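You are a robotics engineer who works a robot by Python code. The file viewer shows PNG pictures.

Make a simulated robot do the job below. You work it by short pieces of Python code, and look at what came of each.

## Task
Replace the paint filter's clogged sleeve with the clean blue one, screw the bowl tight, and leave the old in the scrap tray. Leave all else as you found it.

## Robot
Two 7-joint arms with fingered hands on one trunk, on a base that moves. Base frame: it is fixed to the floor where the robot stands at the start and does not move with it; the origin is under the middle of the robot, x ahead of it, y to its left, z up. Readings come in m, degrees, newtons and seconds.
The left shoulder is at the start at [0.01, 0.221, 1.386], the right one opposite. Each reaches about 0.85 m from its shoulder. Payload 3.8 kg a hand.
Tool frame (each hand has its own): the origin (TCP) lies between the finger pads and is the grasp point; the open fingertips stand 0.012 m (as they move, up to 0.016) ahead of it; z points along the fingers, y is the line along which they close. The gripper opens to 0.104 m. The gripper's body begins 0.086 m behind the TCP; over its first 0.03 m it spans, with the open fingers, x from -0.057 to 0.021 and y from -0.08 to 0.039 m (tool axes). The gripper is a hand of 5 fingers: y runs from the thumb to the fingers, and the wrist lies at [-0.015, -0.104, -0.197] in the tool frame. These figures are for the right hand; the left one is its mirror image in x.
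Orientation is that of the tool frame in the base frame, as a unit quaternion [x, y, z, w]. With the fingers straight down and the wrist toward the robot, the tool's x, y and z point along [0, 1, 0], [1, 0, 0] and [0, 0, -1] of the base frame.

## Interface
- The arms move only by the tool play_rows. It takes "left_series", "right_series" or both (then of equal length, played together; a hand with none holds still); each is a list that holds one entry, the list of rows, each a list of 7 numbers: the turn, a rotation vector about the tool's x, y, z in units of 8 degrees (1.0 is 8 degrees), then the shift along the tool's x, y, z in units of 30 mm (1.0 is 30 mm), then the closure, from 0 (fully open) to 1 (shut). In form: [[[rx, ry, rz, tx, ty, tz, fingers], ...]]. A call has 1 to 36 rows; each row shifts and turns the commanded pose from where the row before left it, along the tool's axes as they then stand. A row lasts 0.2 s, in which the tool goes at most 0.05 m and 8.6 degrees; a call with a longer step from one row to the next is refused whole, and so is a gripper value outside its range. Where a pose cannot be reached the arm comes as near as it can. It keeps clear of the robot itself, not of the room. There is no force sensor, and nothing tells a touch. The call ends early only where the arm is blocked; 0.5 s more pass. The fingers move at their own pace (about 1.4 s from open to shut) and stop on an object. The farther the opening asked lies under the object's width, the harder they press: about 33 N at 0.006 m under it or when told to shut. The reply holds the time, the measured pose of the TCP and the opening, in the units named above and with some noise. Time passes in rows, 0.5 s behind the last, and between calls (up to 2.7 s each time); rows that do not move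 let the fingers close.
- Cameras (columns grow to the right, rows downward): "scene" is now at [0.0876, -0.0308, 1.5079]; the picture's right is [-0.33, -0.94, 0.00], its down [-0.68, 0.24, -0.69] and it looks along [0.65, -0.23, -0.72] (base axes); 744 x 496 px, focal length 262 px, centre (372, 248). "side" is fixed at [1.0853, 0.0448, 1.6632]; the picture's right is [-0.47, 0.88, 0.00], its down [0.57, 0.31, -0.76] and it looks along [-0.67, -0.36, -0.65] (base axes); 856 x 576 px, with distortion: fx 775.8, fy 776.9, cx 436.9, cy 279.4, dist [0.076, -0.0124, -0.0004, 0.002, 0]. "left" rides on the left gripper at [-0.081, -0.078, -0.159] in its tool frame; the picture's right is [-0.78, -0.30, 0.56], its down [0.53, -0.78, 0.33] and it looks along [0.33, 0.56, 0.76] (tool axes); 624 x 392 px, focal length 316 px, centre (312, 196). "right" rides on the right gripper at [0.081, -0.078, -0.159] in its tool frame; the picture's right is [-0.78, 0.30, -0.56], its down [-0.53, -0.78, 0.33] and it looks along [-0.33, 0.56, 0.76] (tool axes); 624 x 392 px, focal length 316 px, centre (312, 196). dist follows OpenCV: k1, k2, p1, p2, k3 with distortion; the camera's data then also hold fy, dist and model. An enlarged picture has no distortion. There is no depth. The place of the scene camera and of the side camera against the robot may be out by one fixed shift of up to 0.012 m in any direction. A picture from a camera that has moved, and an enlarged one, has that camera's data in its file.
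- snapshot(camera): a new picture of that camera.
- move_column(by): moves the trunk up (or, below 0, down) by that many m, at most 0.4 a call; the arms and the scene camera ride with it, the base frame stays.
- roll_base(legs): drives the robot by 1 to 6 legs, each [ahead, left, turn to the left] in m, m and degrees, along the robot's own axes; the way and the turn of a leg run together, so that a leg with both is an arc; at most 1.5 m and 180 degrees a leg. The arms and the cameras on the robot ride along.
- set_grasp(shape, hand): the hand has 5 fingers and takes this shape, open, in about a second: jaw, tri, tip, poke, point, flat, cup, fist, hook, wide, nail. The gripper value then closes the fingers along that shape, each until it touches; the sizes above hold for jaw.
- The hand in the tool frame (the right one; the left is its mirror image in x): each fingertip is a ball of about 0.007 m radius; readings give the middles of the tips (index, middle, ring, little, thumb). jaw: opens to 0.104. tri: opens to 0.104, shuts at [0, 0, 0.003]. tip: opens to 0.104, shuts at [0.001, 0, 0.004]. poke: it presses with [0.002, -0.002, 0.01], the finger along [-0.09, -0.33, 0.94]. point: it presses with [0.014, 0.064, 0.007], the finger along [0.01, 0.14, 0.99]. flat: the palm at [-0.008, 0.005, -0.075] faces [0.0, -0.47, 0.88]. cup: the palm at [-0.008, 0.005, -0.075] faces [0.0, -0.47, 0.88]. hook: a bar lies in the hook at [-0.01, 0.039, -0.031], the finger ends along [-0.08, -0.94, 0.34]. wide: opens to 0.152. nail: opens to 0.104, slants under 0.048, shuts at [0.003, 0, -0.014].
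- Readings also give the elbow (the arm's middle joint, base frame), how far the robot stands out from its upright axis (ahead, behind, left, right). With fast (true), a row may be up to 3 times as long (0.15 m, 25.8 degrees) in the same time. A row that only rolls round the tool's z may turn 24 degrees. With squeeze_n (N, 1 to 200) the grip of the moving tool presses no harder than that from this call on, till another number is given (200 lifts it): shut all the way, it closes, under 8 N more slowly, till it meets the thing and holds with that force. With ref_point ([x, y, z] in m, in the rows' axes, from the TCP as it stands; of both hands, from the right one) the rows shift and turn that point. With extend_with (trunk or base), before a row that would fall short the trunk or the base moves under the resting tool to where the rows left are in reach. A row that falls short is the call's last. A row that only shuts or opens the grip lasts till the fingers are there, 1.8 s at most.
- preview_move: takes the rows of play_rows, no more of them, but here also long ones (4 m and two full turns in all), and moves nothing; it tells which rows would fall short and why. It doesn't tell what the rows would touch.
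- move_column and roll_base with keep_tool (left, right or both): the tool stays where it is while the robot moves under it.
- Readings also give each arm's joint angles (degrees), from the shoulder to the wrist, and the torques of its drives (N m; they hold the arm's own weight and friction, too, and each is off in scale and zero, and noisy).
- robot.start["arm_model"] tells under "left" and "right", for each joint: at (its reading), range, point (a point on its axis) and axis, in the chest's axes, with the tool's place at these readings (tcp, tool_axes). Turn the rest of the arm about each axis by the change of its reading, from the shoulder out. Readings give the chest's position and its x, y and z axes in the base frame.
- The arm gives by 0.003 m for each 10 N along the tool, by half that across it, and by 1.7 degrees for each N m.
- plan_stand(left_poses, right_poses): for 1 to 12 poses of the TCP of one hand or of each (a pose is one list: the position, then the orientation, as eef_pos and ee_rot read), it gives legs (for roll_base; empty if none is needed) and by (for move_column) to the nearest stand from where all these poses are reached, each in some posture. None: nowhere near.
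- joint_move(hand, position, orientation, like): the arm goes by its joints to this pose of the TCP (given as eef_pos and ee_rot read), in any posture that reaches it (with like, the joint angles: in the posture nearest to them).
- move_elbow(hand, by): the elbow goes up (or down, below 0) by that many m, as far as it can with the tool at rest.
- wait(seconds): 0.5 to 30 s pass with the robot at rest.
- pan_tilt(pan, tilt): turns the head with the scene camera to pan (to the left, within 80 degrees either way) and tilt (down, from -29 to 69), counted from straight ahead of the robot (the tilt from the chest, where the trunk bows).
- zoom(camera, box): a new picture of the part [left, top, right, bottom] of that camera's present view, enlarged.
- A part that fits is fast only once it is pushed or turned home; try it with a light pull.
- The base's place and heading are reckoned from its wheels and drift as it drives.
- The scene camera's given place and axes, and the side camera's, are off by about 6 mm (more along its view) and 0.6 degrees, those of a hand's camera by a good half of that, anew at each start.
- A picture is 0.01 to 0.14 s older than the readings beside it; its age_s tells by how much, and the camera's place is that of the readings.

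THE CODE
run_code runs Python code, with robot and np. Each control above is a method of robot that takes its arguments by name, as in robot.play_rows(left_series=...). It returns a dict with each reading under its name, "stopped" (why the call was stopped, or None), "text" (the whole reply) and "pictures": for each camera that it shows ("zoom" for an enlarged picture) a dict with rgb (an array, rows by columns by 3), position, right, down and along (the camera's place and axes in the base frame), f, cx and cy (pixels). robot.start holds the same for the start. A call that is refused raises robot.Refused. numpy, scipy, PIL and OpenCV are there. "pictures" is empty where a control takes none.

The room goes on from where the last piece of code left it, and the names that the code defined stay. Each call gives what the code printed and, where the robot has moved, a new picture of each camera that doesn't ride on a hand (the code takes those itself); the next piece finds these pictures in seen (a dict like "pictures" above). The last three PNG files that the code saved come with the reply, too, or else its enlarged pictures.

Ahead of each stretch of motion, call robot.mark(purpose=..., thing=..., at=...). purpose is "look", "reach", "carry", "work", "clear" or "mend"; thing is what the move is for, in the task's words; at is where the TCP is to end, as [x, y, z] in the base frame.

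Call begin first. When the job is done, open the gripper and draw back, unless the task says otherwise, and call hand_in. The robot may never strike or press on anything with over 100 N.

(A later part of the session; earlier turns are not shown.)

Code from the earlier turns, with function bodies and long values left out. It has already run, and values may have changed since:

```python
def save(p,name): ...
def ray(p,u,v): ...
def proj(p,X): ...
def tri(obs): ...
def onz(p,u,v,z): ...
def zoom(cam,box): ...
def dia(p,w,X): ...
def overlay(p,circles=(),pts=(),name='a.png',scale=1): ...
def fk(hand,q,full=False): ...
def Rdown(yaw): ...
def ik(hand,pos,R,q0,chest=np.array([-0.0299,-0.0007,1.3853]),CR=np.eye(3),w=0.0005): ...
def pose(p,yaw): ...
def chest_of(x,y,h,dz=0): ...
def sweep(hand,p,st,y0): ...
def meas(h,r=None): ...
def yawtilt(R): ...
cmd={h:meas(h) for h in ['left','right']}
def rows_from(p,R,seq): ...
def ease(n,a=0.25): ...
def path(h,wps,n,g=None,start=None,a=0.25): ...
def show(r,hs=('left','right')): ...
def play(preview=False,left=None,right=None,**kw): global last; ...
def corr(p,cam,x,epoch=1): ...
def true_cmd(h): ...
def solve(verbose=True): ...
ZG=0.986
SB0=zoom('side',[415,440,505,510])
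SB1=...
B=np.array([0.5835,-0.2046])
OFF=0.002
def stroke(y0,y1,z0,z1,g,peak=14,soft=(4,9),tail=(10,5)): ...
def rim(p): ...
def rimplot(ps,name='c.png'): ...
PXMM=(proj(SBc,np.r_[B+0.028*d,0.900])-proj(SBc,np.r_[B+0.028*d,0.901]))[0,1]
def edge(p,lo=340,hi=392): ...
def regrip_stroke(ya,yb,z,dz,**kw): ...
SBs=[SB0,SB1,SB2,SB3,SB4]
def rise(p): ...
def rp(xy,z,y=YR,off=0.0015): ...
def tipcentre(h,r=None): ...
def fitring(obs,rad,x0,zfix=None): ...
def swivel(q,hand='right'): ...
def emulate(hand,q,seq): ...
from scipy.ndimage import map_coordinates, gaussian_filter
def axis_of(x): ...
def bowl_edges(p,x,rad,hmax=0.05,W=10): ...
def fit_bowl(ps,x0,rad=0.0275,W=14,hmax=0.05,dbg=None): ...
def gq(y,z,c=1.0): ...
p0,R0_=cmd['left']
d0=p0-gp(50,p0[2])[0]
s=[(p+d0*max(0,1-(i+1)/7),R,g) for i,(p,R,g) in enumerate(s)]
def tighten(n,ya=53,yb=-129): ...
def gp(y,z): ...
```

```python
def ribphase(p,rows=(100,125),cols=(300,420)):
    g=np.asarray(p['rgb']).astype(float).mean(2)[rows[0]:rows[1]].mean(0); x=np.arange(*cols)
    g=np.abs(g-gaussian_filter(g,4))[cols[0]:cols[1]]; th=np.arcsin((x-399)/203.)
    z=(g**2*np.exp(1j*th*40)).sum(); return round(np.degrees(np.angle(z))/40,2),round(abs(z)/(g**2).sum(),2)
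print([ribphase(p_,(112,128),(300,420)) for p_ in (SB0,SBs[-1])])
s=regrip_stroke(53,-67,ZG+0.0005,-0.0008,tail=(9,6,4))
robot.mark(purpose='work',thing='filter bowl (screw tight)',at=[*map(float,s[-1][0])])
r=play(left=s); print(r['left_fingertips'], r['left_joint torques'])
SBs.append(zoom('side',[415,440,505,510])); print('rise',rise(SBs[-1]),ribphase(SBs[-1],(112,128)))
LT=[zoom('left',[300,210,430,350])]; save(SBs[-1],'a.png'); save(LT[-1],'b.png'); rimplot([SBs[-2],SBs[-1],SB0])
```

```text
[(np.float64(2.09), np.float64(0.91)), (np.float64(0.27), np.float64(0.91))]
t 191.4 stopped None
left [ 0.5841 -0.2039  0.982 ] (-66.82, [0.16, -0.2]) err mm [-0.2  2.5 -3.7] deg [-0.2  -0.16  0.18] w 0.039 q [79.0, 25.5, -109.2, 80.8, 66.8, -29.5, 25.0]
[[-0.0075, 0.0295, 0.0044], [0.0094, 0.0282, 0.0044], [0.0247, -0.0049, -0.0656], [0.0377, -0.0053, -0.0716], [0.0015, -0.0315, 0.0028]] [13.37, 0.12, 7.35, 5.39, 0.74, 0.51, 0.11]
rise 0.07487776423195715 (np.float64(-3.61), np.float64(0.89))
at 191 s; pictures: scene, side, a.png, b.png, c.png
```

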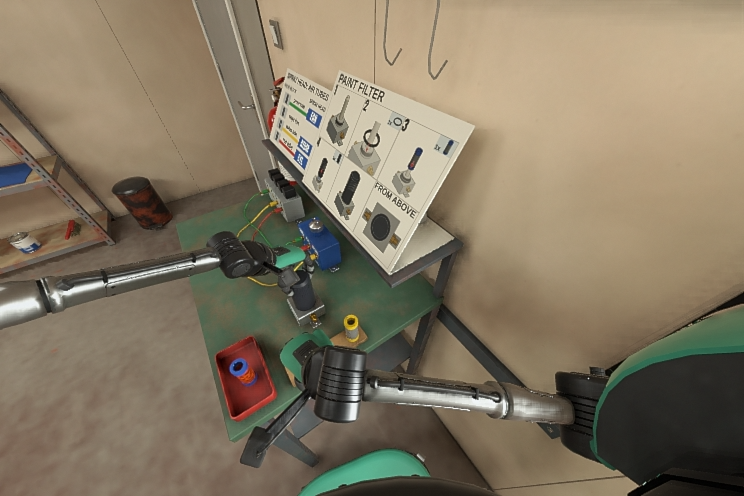

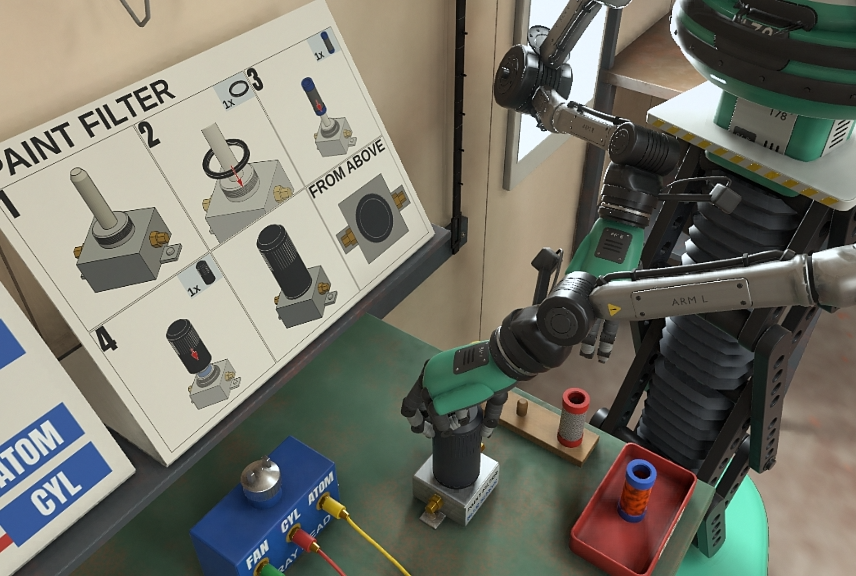

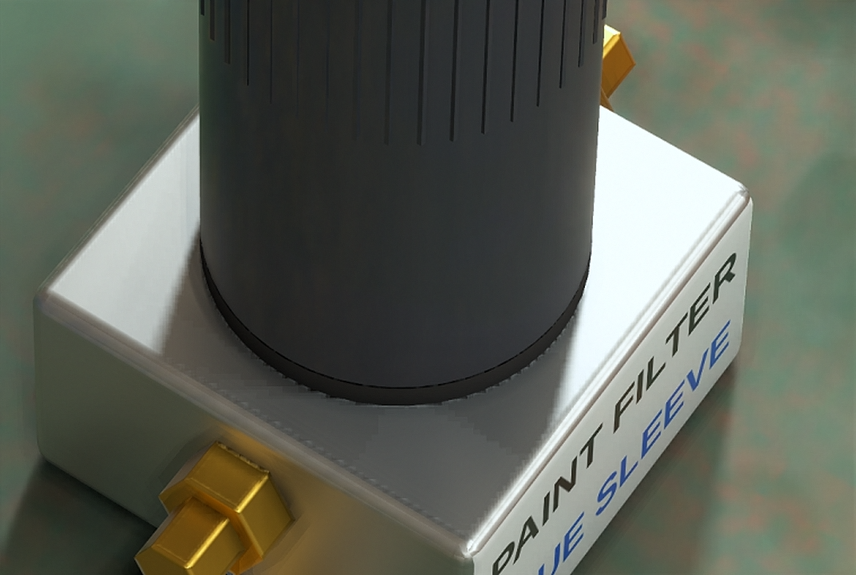

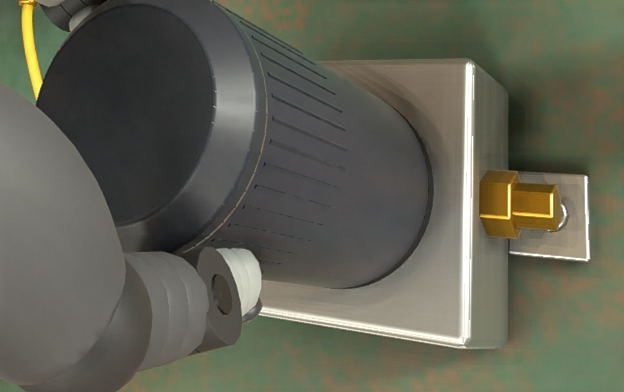

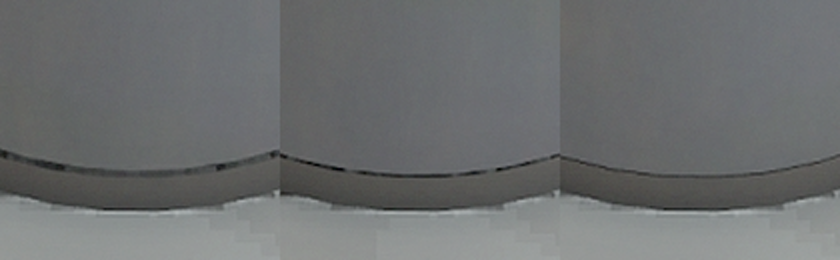

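```python
def creep(d,n):
    y0=yawtilt(cmd['left'][1])[0]; z=cmd['left'][0][2]
    s=[(*gp(y0-d*(i+1)/n,z),1.0) for i in range(n)]
    robot.mark(purpose='work',thing='filter bowl (screw tight)',at=[*map(float,s[-1][0])])
    r=play(left=s); print(r['left_fingertips'], r['left_joint torques'])
    SBs.append(zoom('side',[415,440,505,510])); a,b=ribphase(SBs[-2],(112,128)),ribphase(SBs[-1],(112,128))
    print('rise',rise(SBs[-1]),b,'turned mod 9:',round((a[0]-b[0])%9,2),'asked mod 9:',d%9)
    LT.append(zoom('left',[300,210,430,350])); save(SBs[-1],'a.png'); save(LT[-1],'b.png'); rimplot([SBs[-2],SBs[-1],SB0])
creep(31,5)
```

```text
t 192.9 stopped None
left [ 0.5848 -0.2045  0.984 ] (-97.45, [0.55, -0.38]) err mm [ 1.6  2.1 -1.7] deg [-0.38 -0.55  0.55] w 0.0388 q [71.3, 22.7, -96.0, 66.2, 105.8, -40.5, -45.8]
[[-0.0075, 0.0295, 0.0044], [0.0099, 0.0267, 0.0038], [0.0252, -0.004, -0.0652], [0.0377, -0.0053, -0.0716], [-0.0006, -0.0328, 0.0032]] [13.37, -1.07, 7.0, 5.6, 1.24, -1.08, 0.06]
rise 0.017527226593607705 (np.float64(-3.49), np.float64(0.95)) turned mod 9: 8.88 asked mod 9: 4
at 193 s; pictures: scene, side, a.png, b.png, c.png
```

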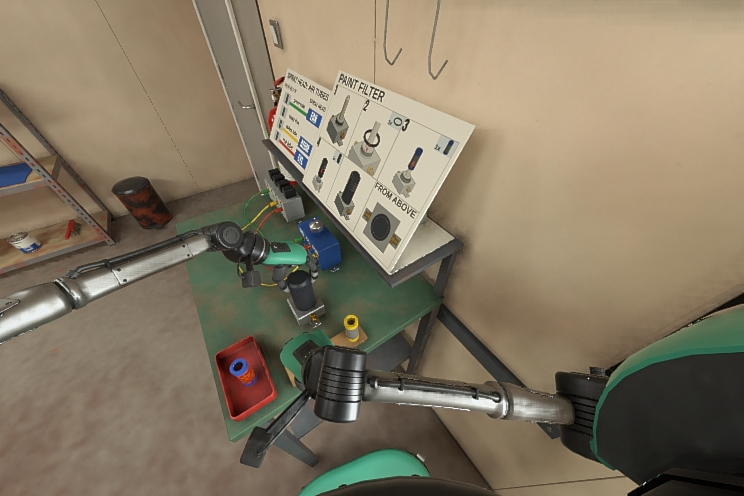

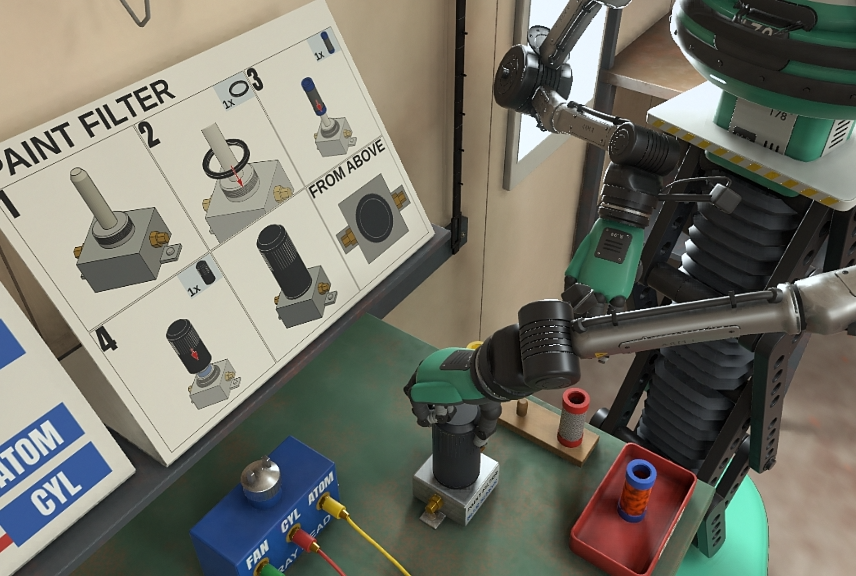

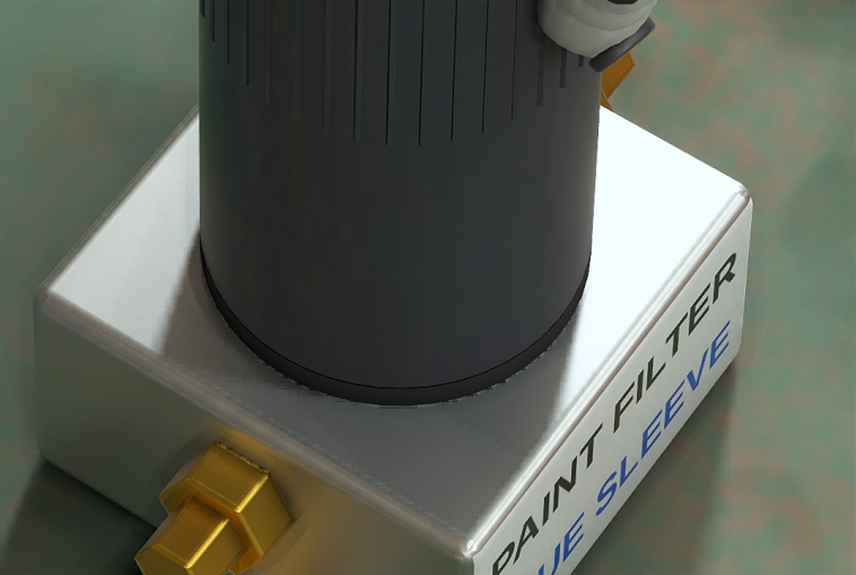

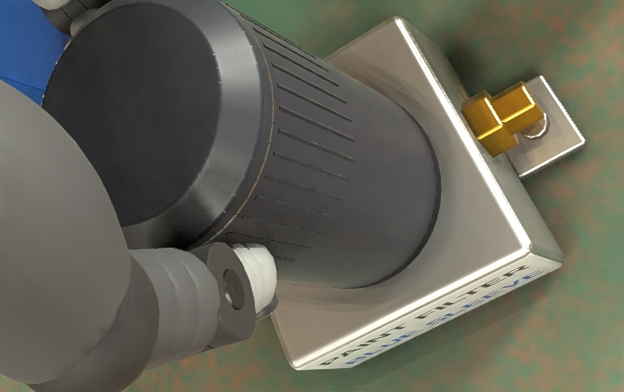

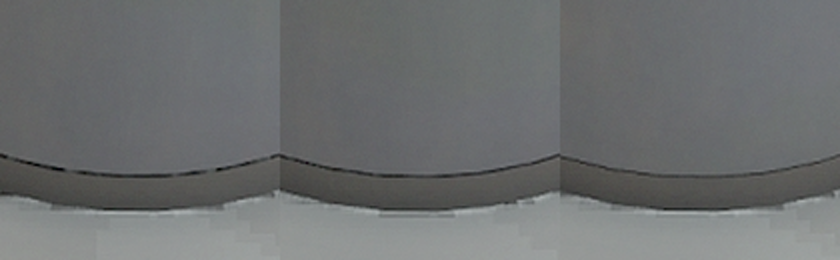

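```python
def gapw(p):
    g=np.asarray(p['rgb']).astype(float).mean(2); out=[]
    for x in range(330,470):
        y0=int(round(387-(1-np.sqrt(1-((x-398)/196.)**2))*157))
        col=g[y0-12:y0+8,x]; a=np.median(col[:5]); b=np.median(col[-4:]); i=np.argmin(col)
        # top edge: area of the bowl's own brightness above the dark line
        lo=col.min(); e=np.clip((col[:i+1]-10)/(a-10),0,1).sum()+y0-12
        out.append(e-(387-(1-np.sqrt(1-((x-398)/196.)**2))*157))
    return np.mean(out)
g0=gapw(SB0)
for nm,p_ in [('orig',SB0),('after 1st undo',SB1),('n-2',SBs[-3]),('n-1',SBs[-2]),('now',SBs[-1]),('now again',zoom('side',[415,440,505,510]))]:
    print(nm,round((g0-gapw(p_))/PXMM/1.5*360,1),'deg above the first height',ribphase(p_,(112,128)))
```

```text
orig 0.0 deg above the first height (np.float64(2.09), np.float64(0.91))
after 1st undo 136.8 deg above the first height (np.float64(-1.11), np.float64(0.89))
n-2 131.0 deg above the first height (np.float64(0.27), np.float64(0.91))
n-1 39.9 deg above the first height (np.float64(-3.61), np.float64(0.89))
now 26.8 deg above the first height (np.float64(-3.49), np.float64(0.95))
now again 28.1 deg above the first height (np.float64(-3.49), np.float64(0.95))
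at 193 s; pictures: 218_zoom.png
```

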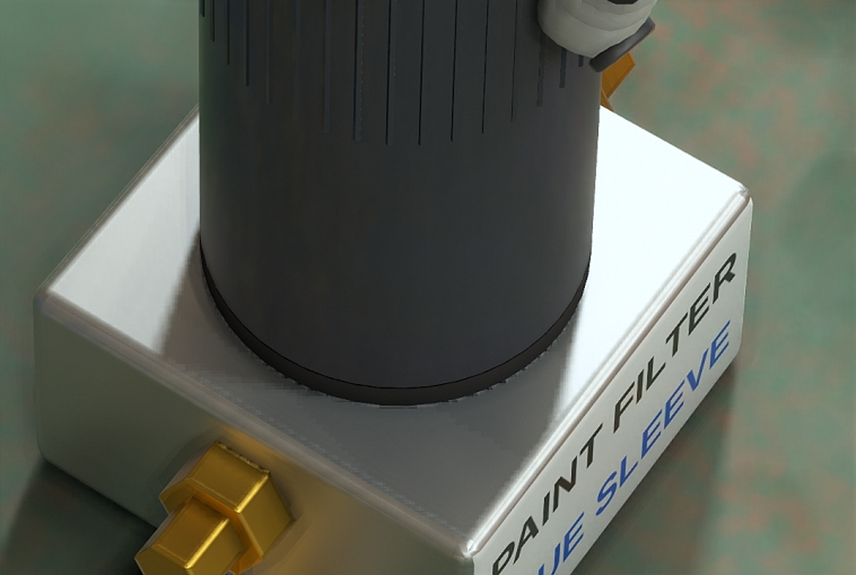

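```python
creep(31,6)
print(round((g0-gapw(SBs[-1]))/PXMM/1.5*360,1))
```

```text
t 194.6 stopped None
left [ 0.585  -0.2082  0.9839] (-127.45, [0.72, -0.37]) err mm [ 2.8 -2.  -1.8] deg [-0.38 -0.72  1.55] w 0.0387 q [68.8, 8.8, -87.5, 39.8, 115.6, -66.3, -87.7]
[[-0.0072, 0.0278, 0.0039], [0.0106, 0.0253, 0.0049], [0.0252, -0.004, -0.0652], [0.0377, -0.0053, -0.0716], [-0.0059, -0.0328, 0.0031]] [12.78, 0.36, 3.52, 4.94, 0.56, -3.34, -0.2]
rise -0.04872651527154871 (np.float64(3.16), np.float64(0.83)) turned mod 9: 2.35 asked mod 9: 4
2.3
at 195 s; pictures: scene, side, a.png, b.png, c.png
```

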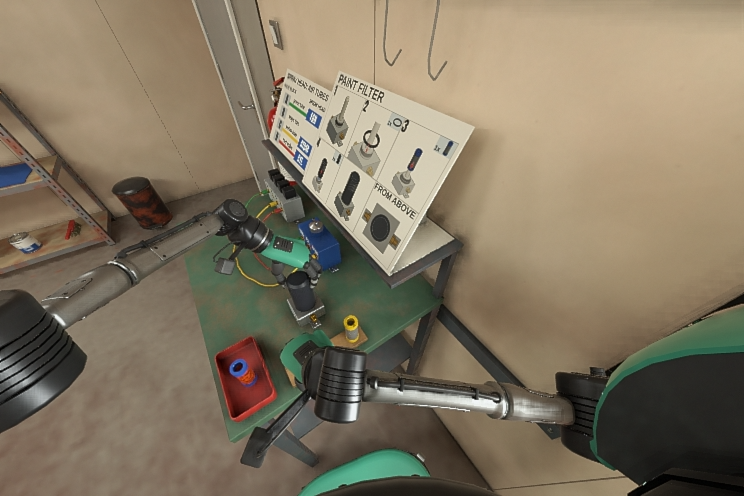

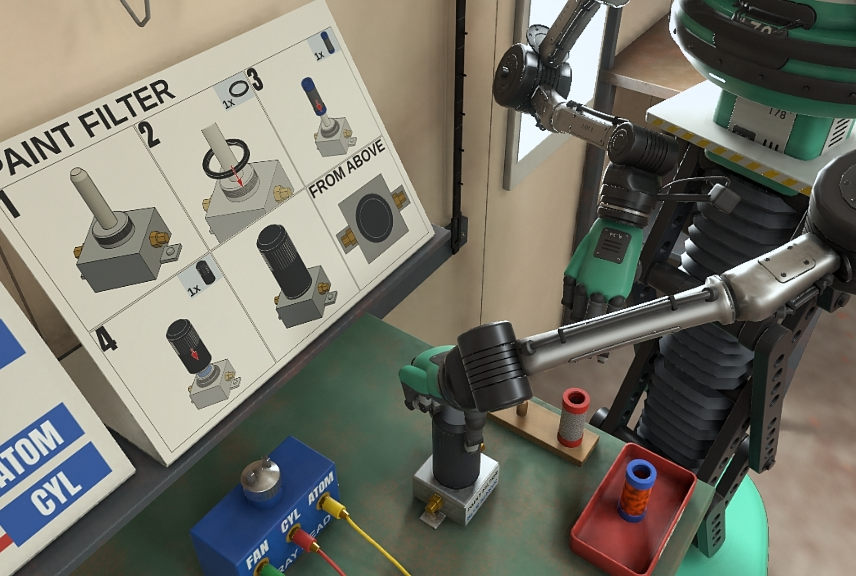

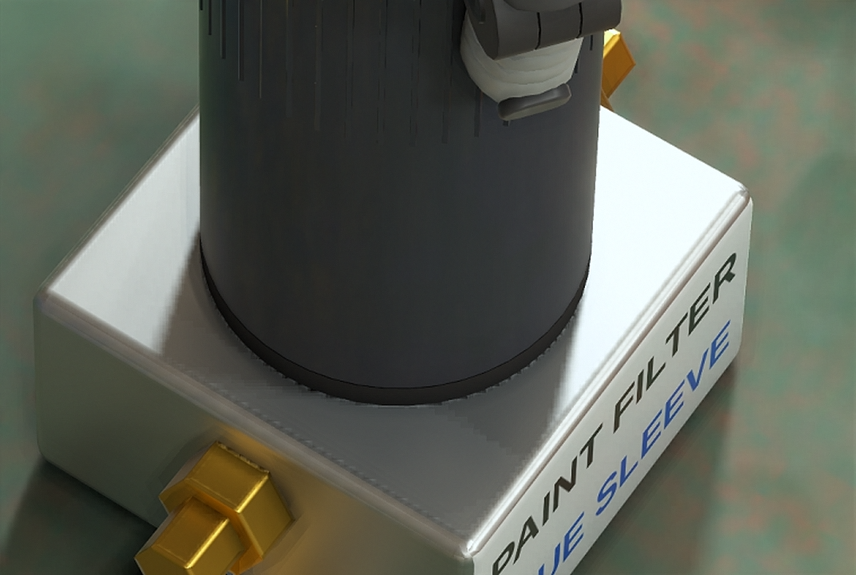

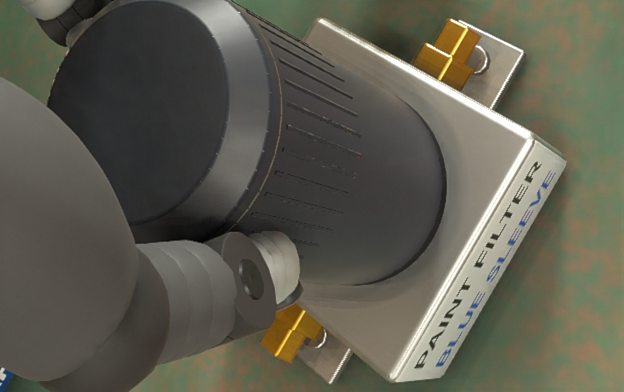

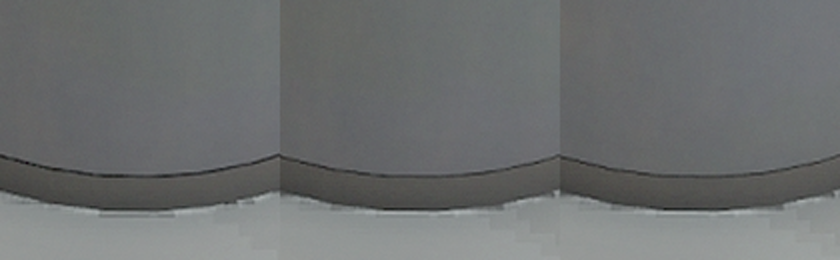

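```python
z=cmd['left'][0][2]
t=play(True,left=[(*gp(-129-d,z),1.0) for d in (2.5,5,7)])['text']
if 'every row is in reach' in t:
    creep(7,3); print(round((g0-gapw(SBs[-1]))/PXMM/1.5*360,1))
```

```text
every row is in reach
left fingertips at the last pose, as now bent (base frame): [[0.553, -0.218, 0.979], [0.568, -0.228, 0.979], [0.599, -0.218, 1.048], [0.608, -0.226, 1.054], [0.598, -0.176, 0.98]]
t 195.9 stopped None
left [ 0.5869 -0.2084  0.9831] (-133.43, [0.72, -0.66]) err mm [ 4.8 -2.4 -2.6] deg [-0.67 -0.71  2.57] w 0.0387 q [69.1, 3.4, -86.4, 30.0, 116.0, -72.3, -96.5]
[[-0.0059, 0.0299, 0.0038], [0.0122, 0.0238, 0.004], [0.0252, -0.004, -0.0652], [0.0377, -0.0053, -0.0716], [-0.0052, -0.0331, 0.0024]] [11.96, 0.1, 2.56, 4.92, 0.08, -4.23, -0.58]
rise -0.05183264451418082 (np.float64(3.41), np.float64(0.79)) turned mod 9: 8.75 asked mod 9: 7
3.1
at 196 s; pictures: scene, side, a.png, b.png, c.png
```

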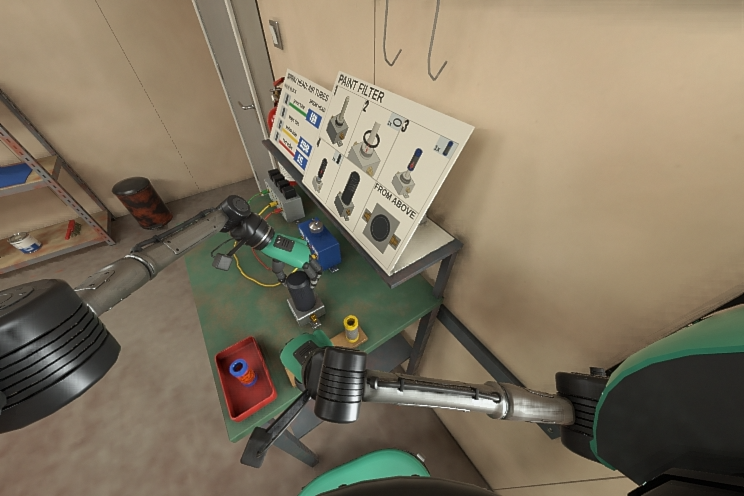

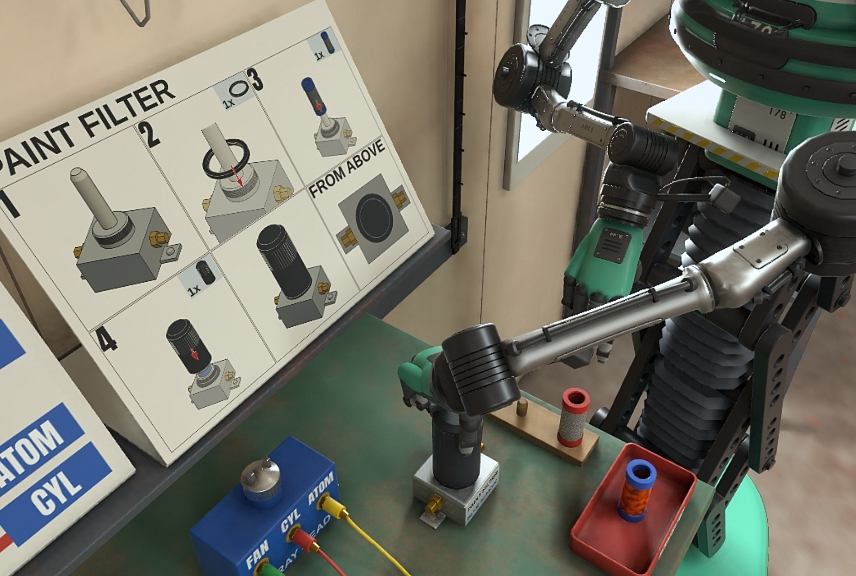

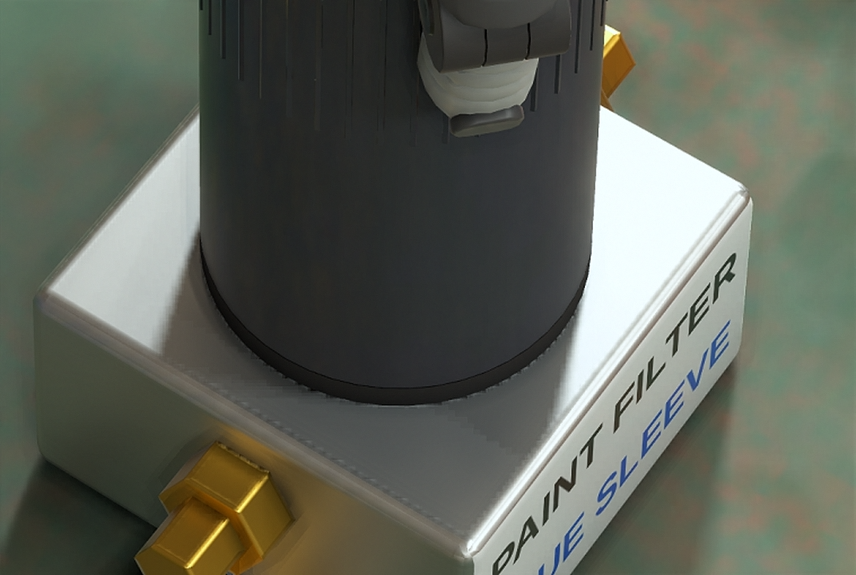

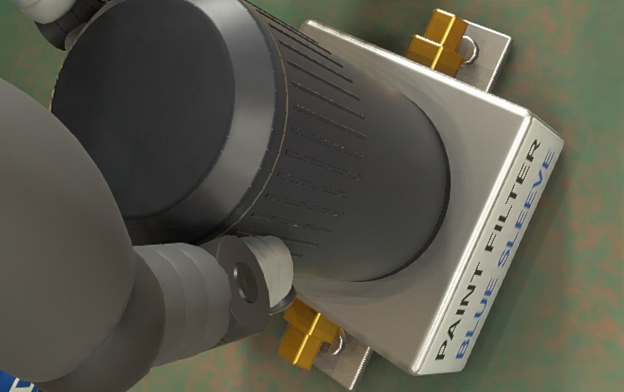

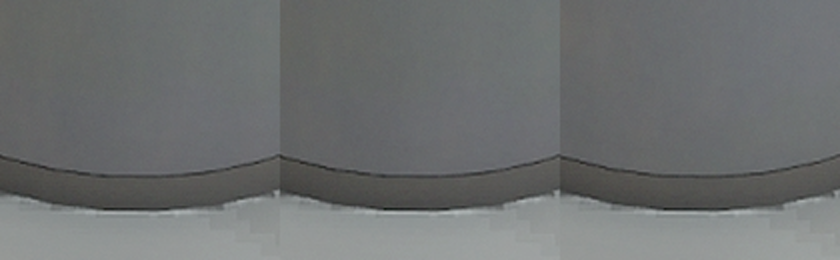

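```python
p0,R0_=cmd['left']
s1=[(p0,R0_,0.2)]
s2=path('left',[(p0+[0,0,0.045],-124,0.1),([0.58,-0.17,1.07],-108,0.0),([0.56,0.04,1.12],-55,0.0)],15,g=0.2)
sR=[(*cmd['right'],0.4)]*4+[(*cmd['right'],g) for g in (0.3,0.2,0.1,0.0)]
print(np.round([np.linalg.norm(x[:3])*8 for x in np.array(rows_from(p0,R0_,s2))],1))
t=play(True,left=s1+s2)['text']
if 'every row is in reach' in t:
    robot.mark(purpose='clear',thing='filter bowl',at=[0.56,0.04,1.12])
    r=play(left=s1); print(r['left_fingertips'])
    r=play(left=s2,right=sR)
    SBs.append(zoom('side',[415,440,505,510])); print(rise(SBs[-1]),ribphase(SBs[-1],(112,128)),round((g0-gapw(SBs[-1]))/PXMM/1.5*360,1))
    save(SBs[-1],'a.png'); save(zoom('side',[390,320,720,576]),'b.png'); save(zoom('scene',[190,170,400,430]),'c.png')
```

```text
[1.9 3.6 5.4 6.6 6.6 6.6 6.6 6.6 6.6 6.6 6.6 6.6 5.4 3.6 1.9]
every row is in reach
left fingertips at the last pose, as now bent (base frame): [[0.568, 0.015, 1.113], [0.579, 0.03, 1.113], [0.574, 0.06, 1.182], [0.583, 0.068, 1.188], [0.532, 0.067, 1.115]]
t 197.6 stopped None
left [ 0.5795 -0.2021  0.9843] (-135.65, [0.0, -0.0]) err mm [-2.6  3.9 -1.4] deg [0.   0.   0.35] w 0.0826 q [69.0, 2.7, -86.5, 29.0, 116.0, -74.5, -97.8]
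[[-0.0086, 0.0481, 0.0032], [0.0088, 0.0488, 0.004], [0.0247, -0.0067, -0.0562], [0.0363, -0.0083, -0.062], [0.0002, -0.0501, 0.0028]]
t 201.1 stopped None
left [0.5543 0.0433 1.1166] (-54.62, [-0.33, -0.1]) err mm [-5.7  3.3 -3.4] deg [-0.1   0.33  0.38] w 0.0976 q [88.1, 80.8, -101.2, 127.0, 70.2, -44.2, 19.6]
right [ 0.3741 -0.1031  0.9945] (2.75, [0.17, -0.32]) err mm [-0.9  1.9 -0.5] deg [-0.32 -0.17 -0.25] w 0.1005 q [11.6, 28.9, -60.8, 128.2, -1.0, -79.7, 43.8]
-0.03108435179637139 (np.float64(3.14), np.float64(0.83)) 0.4
at 202 s; pictures: scene, side, a.png, b.png, c.png
```

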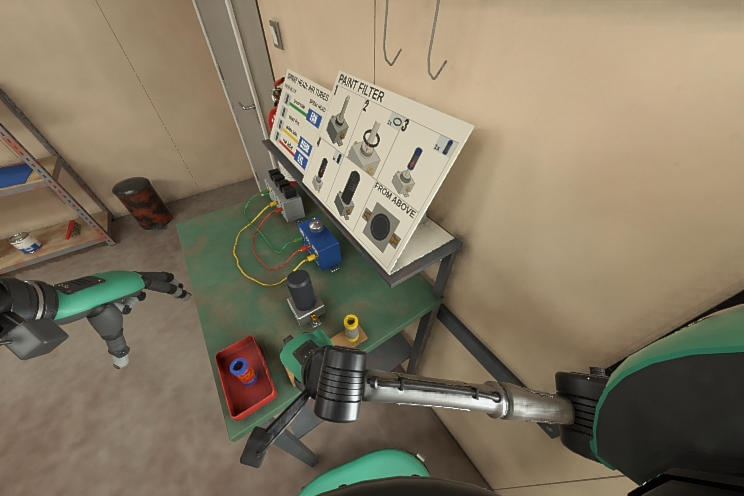

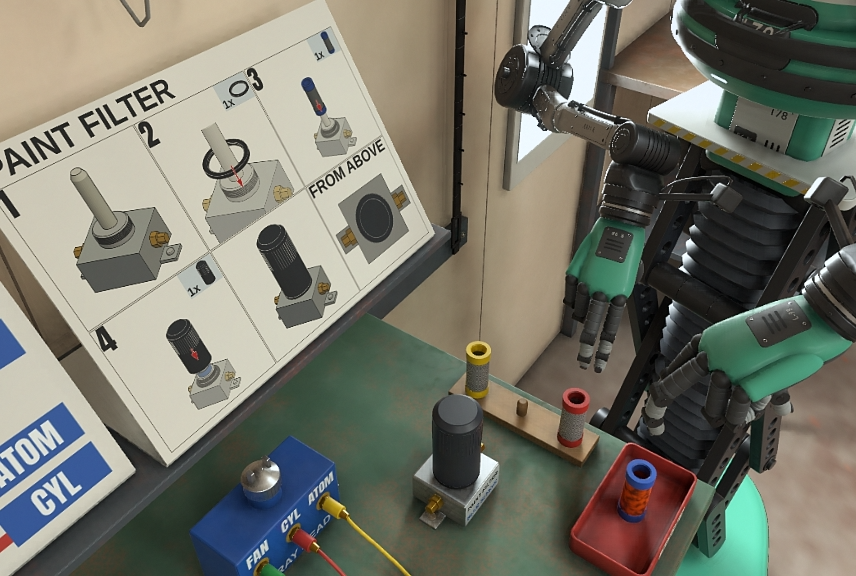

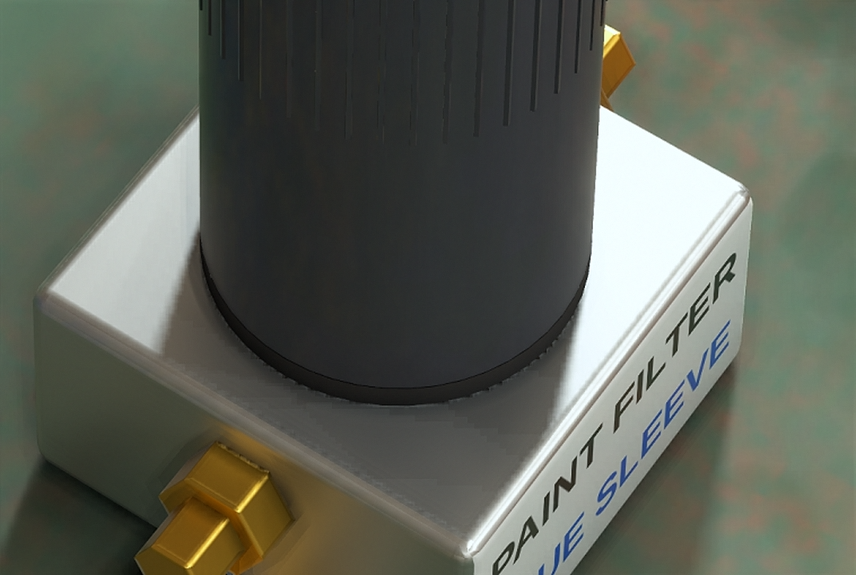

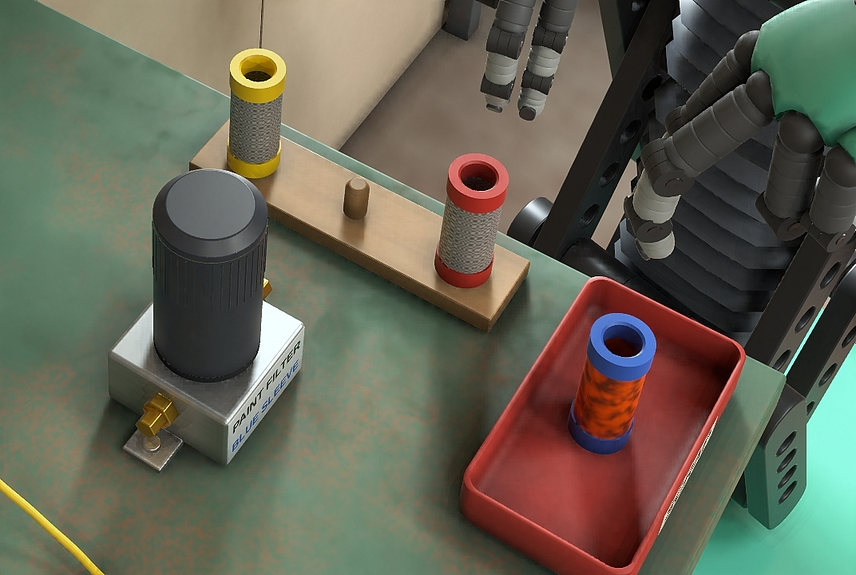

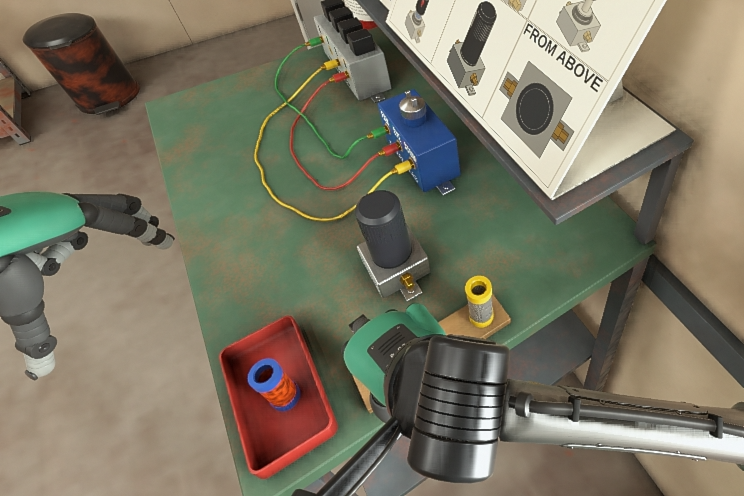

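Request:
hand_in()

```text
Handed in.
```

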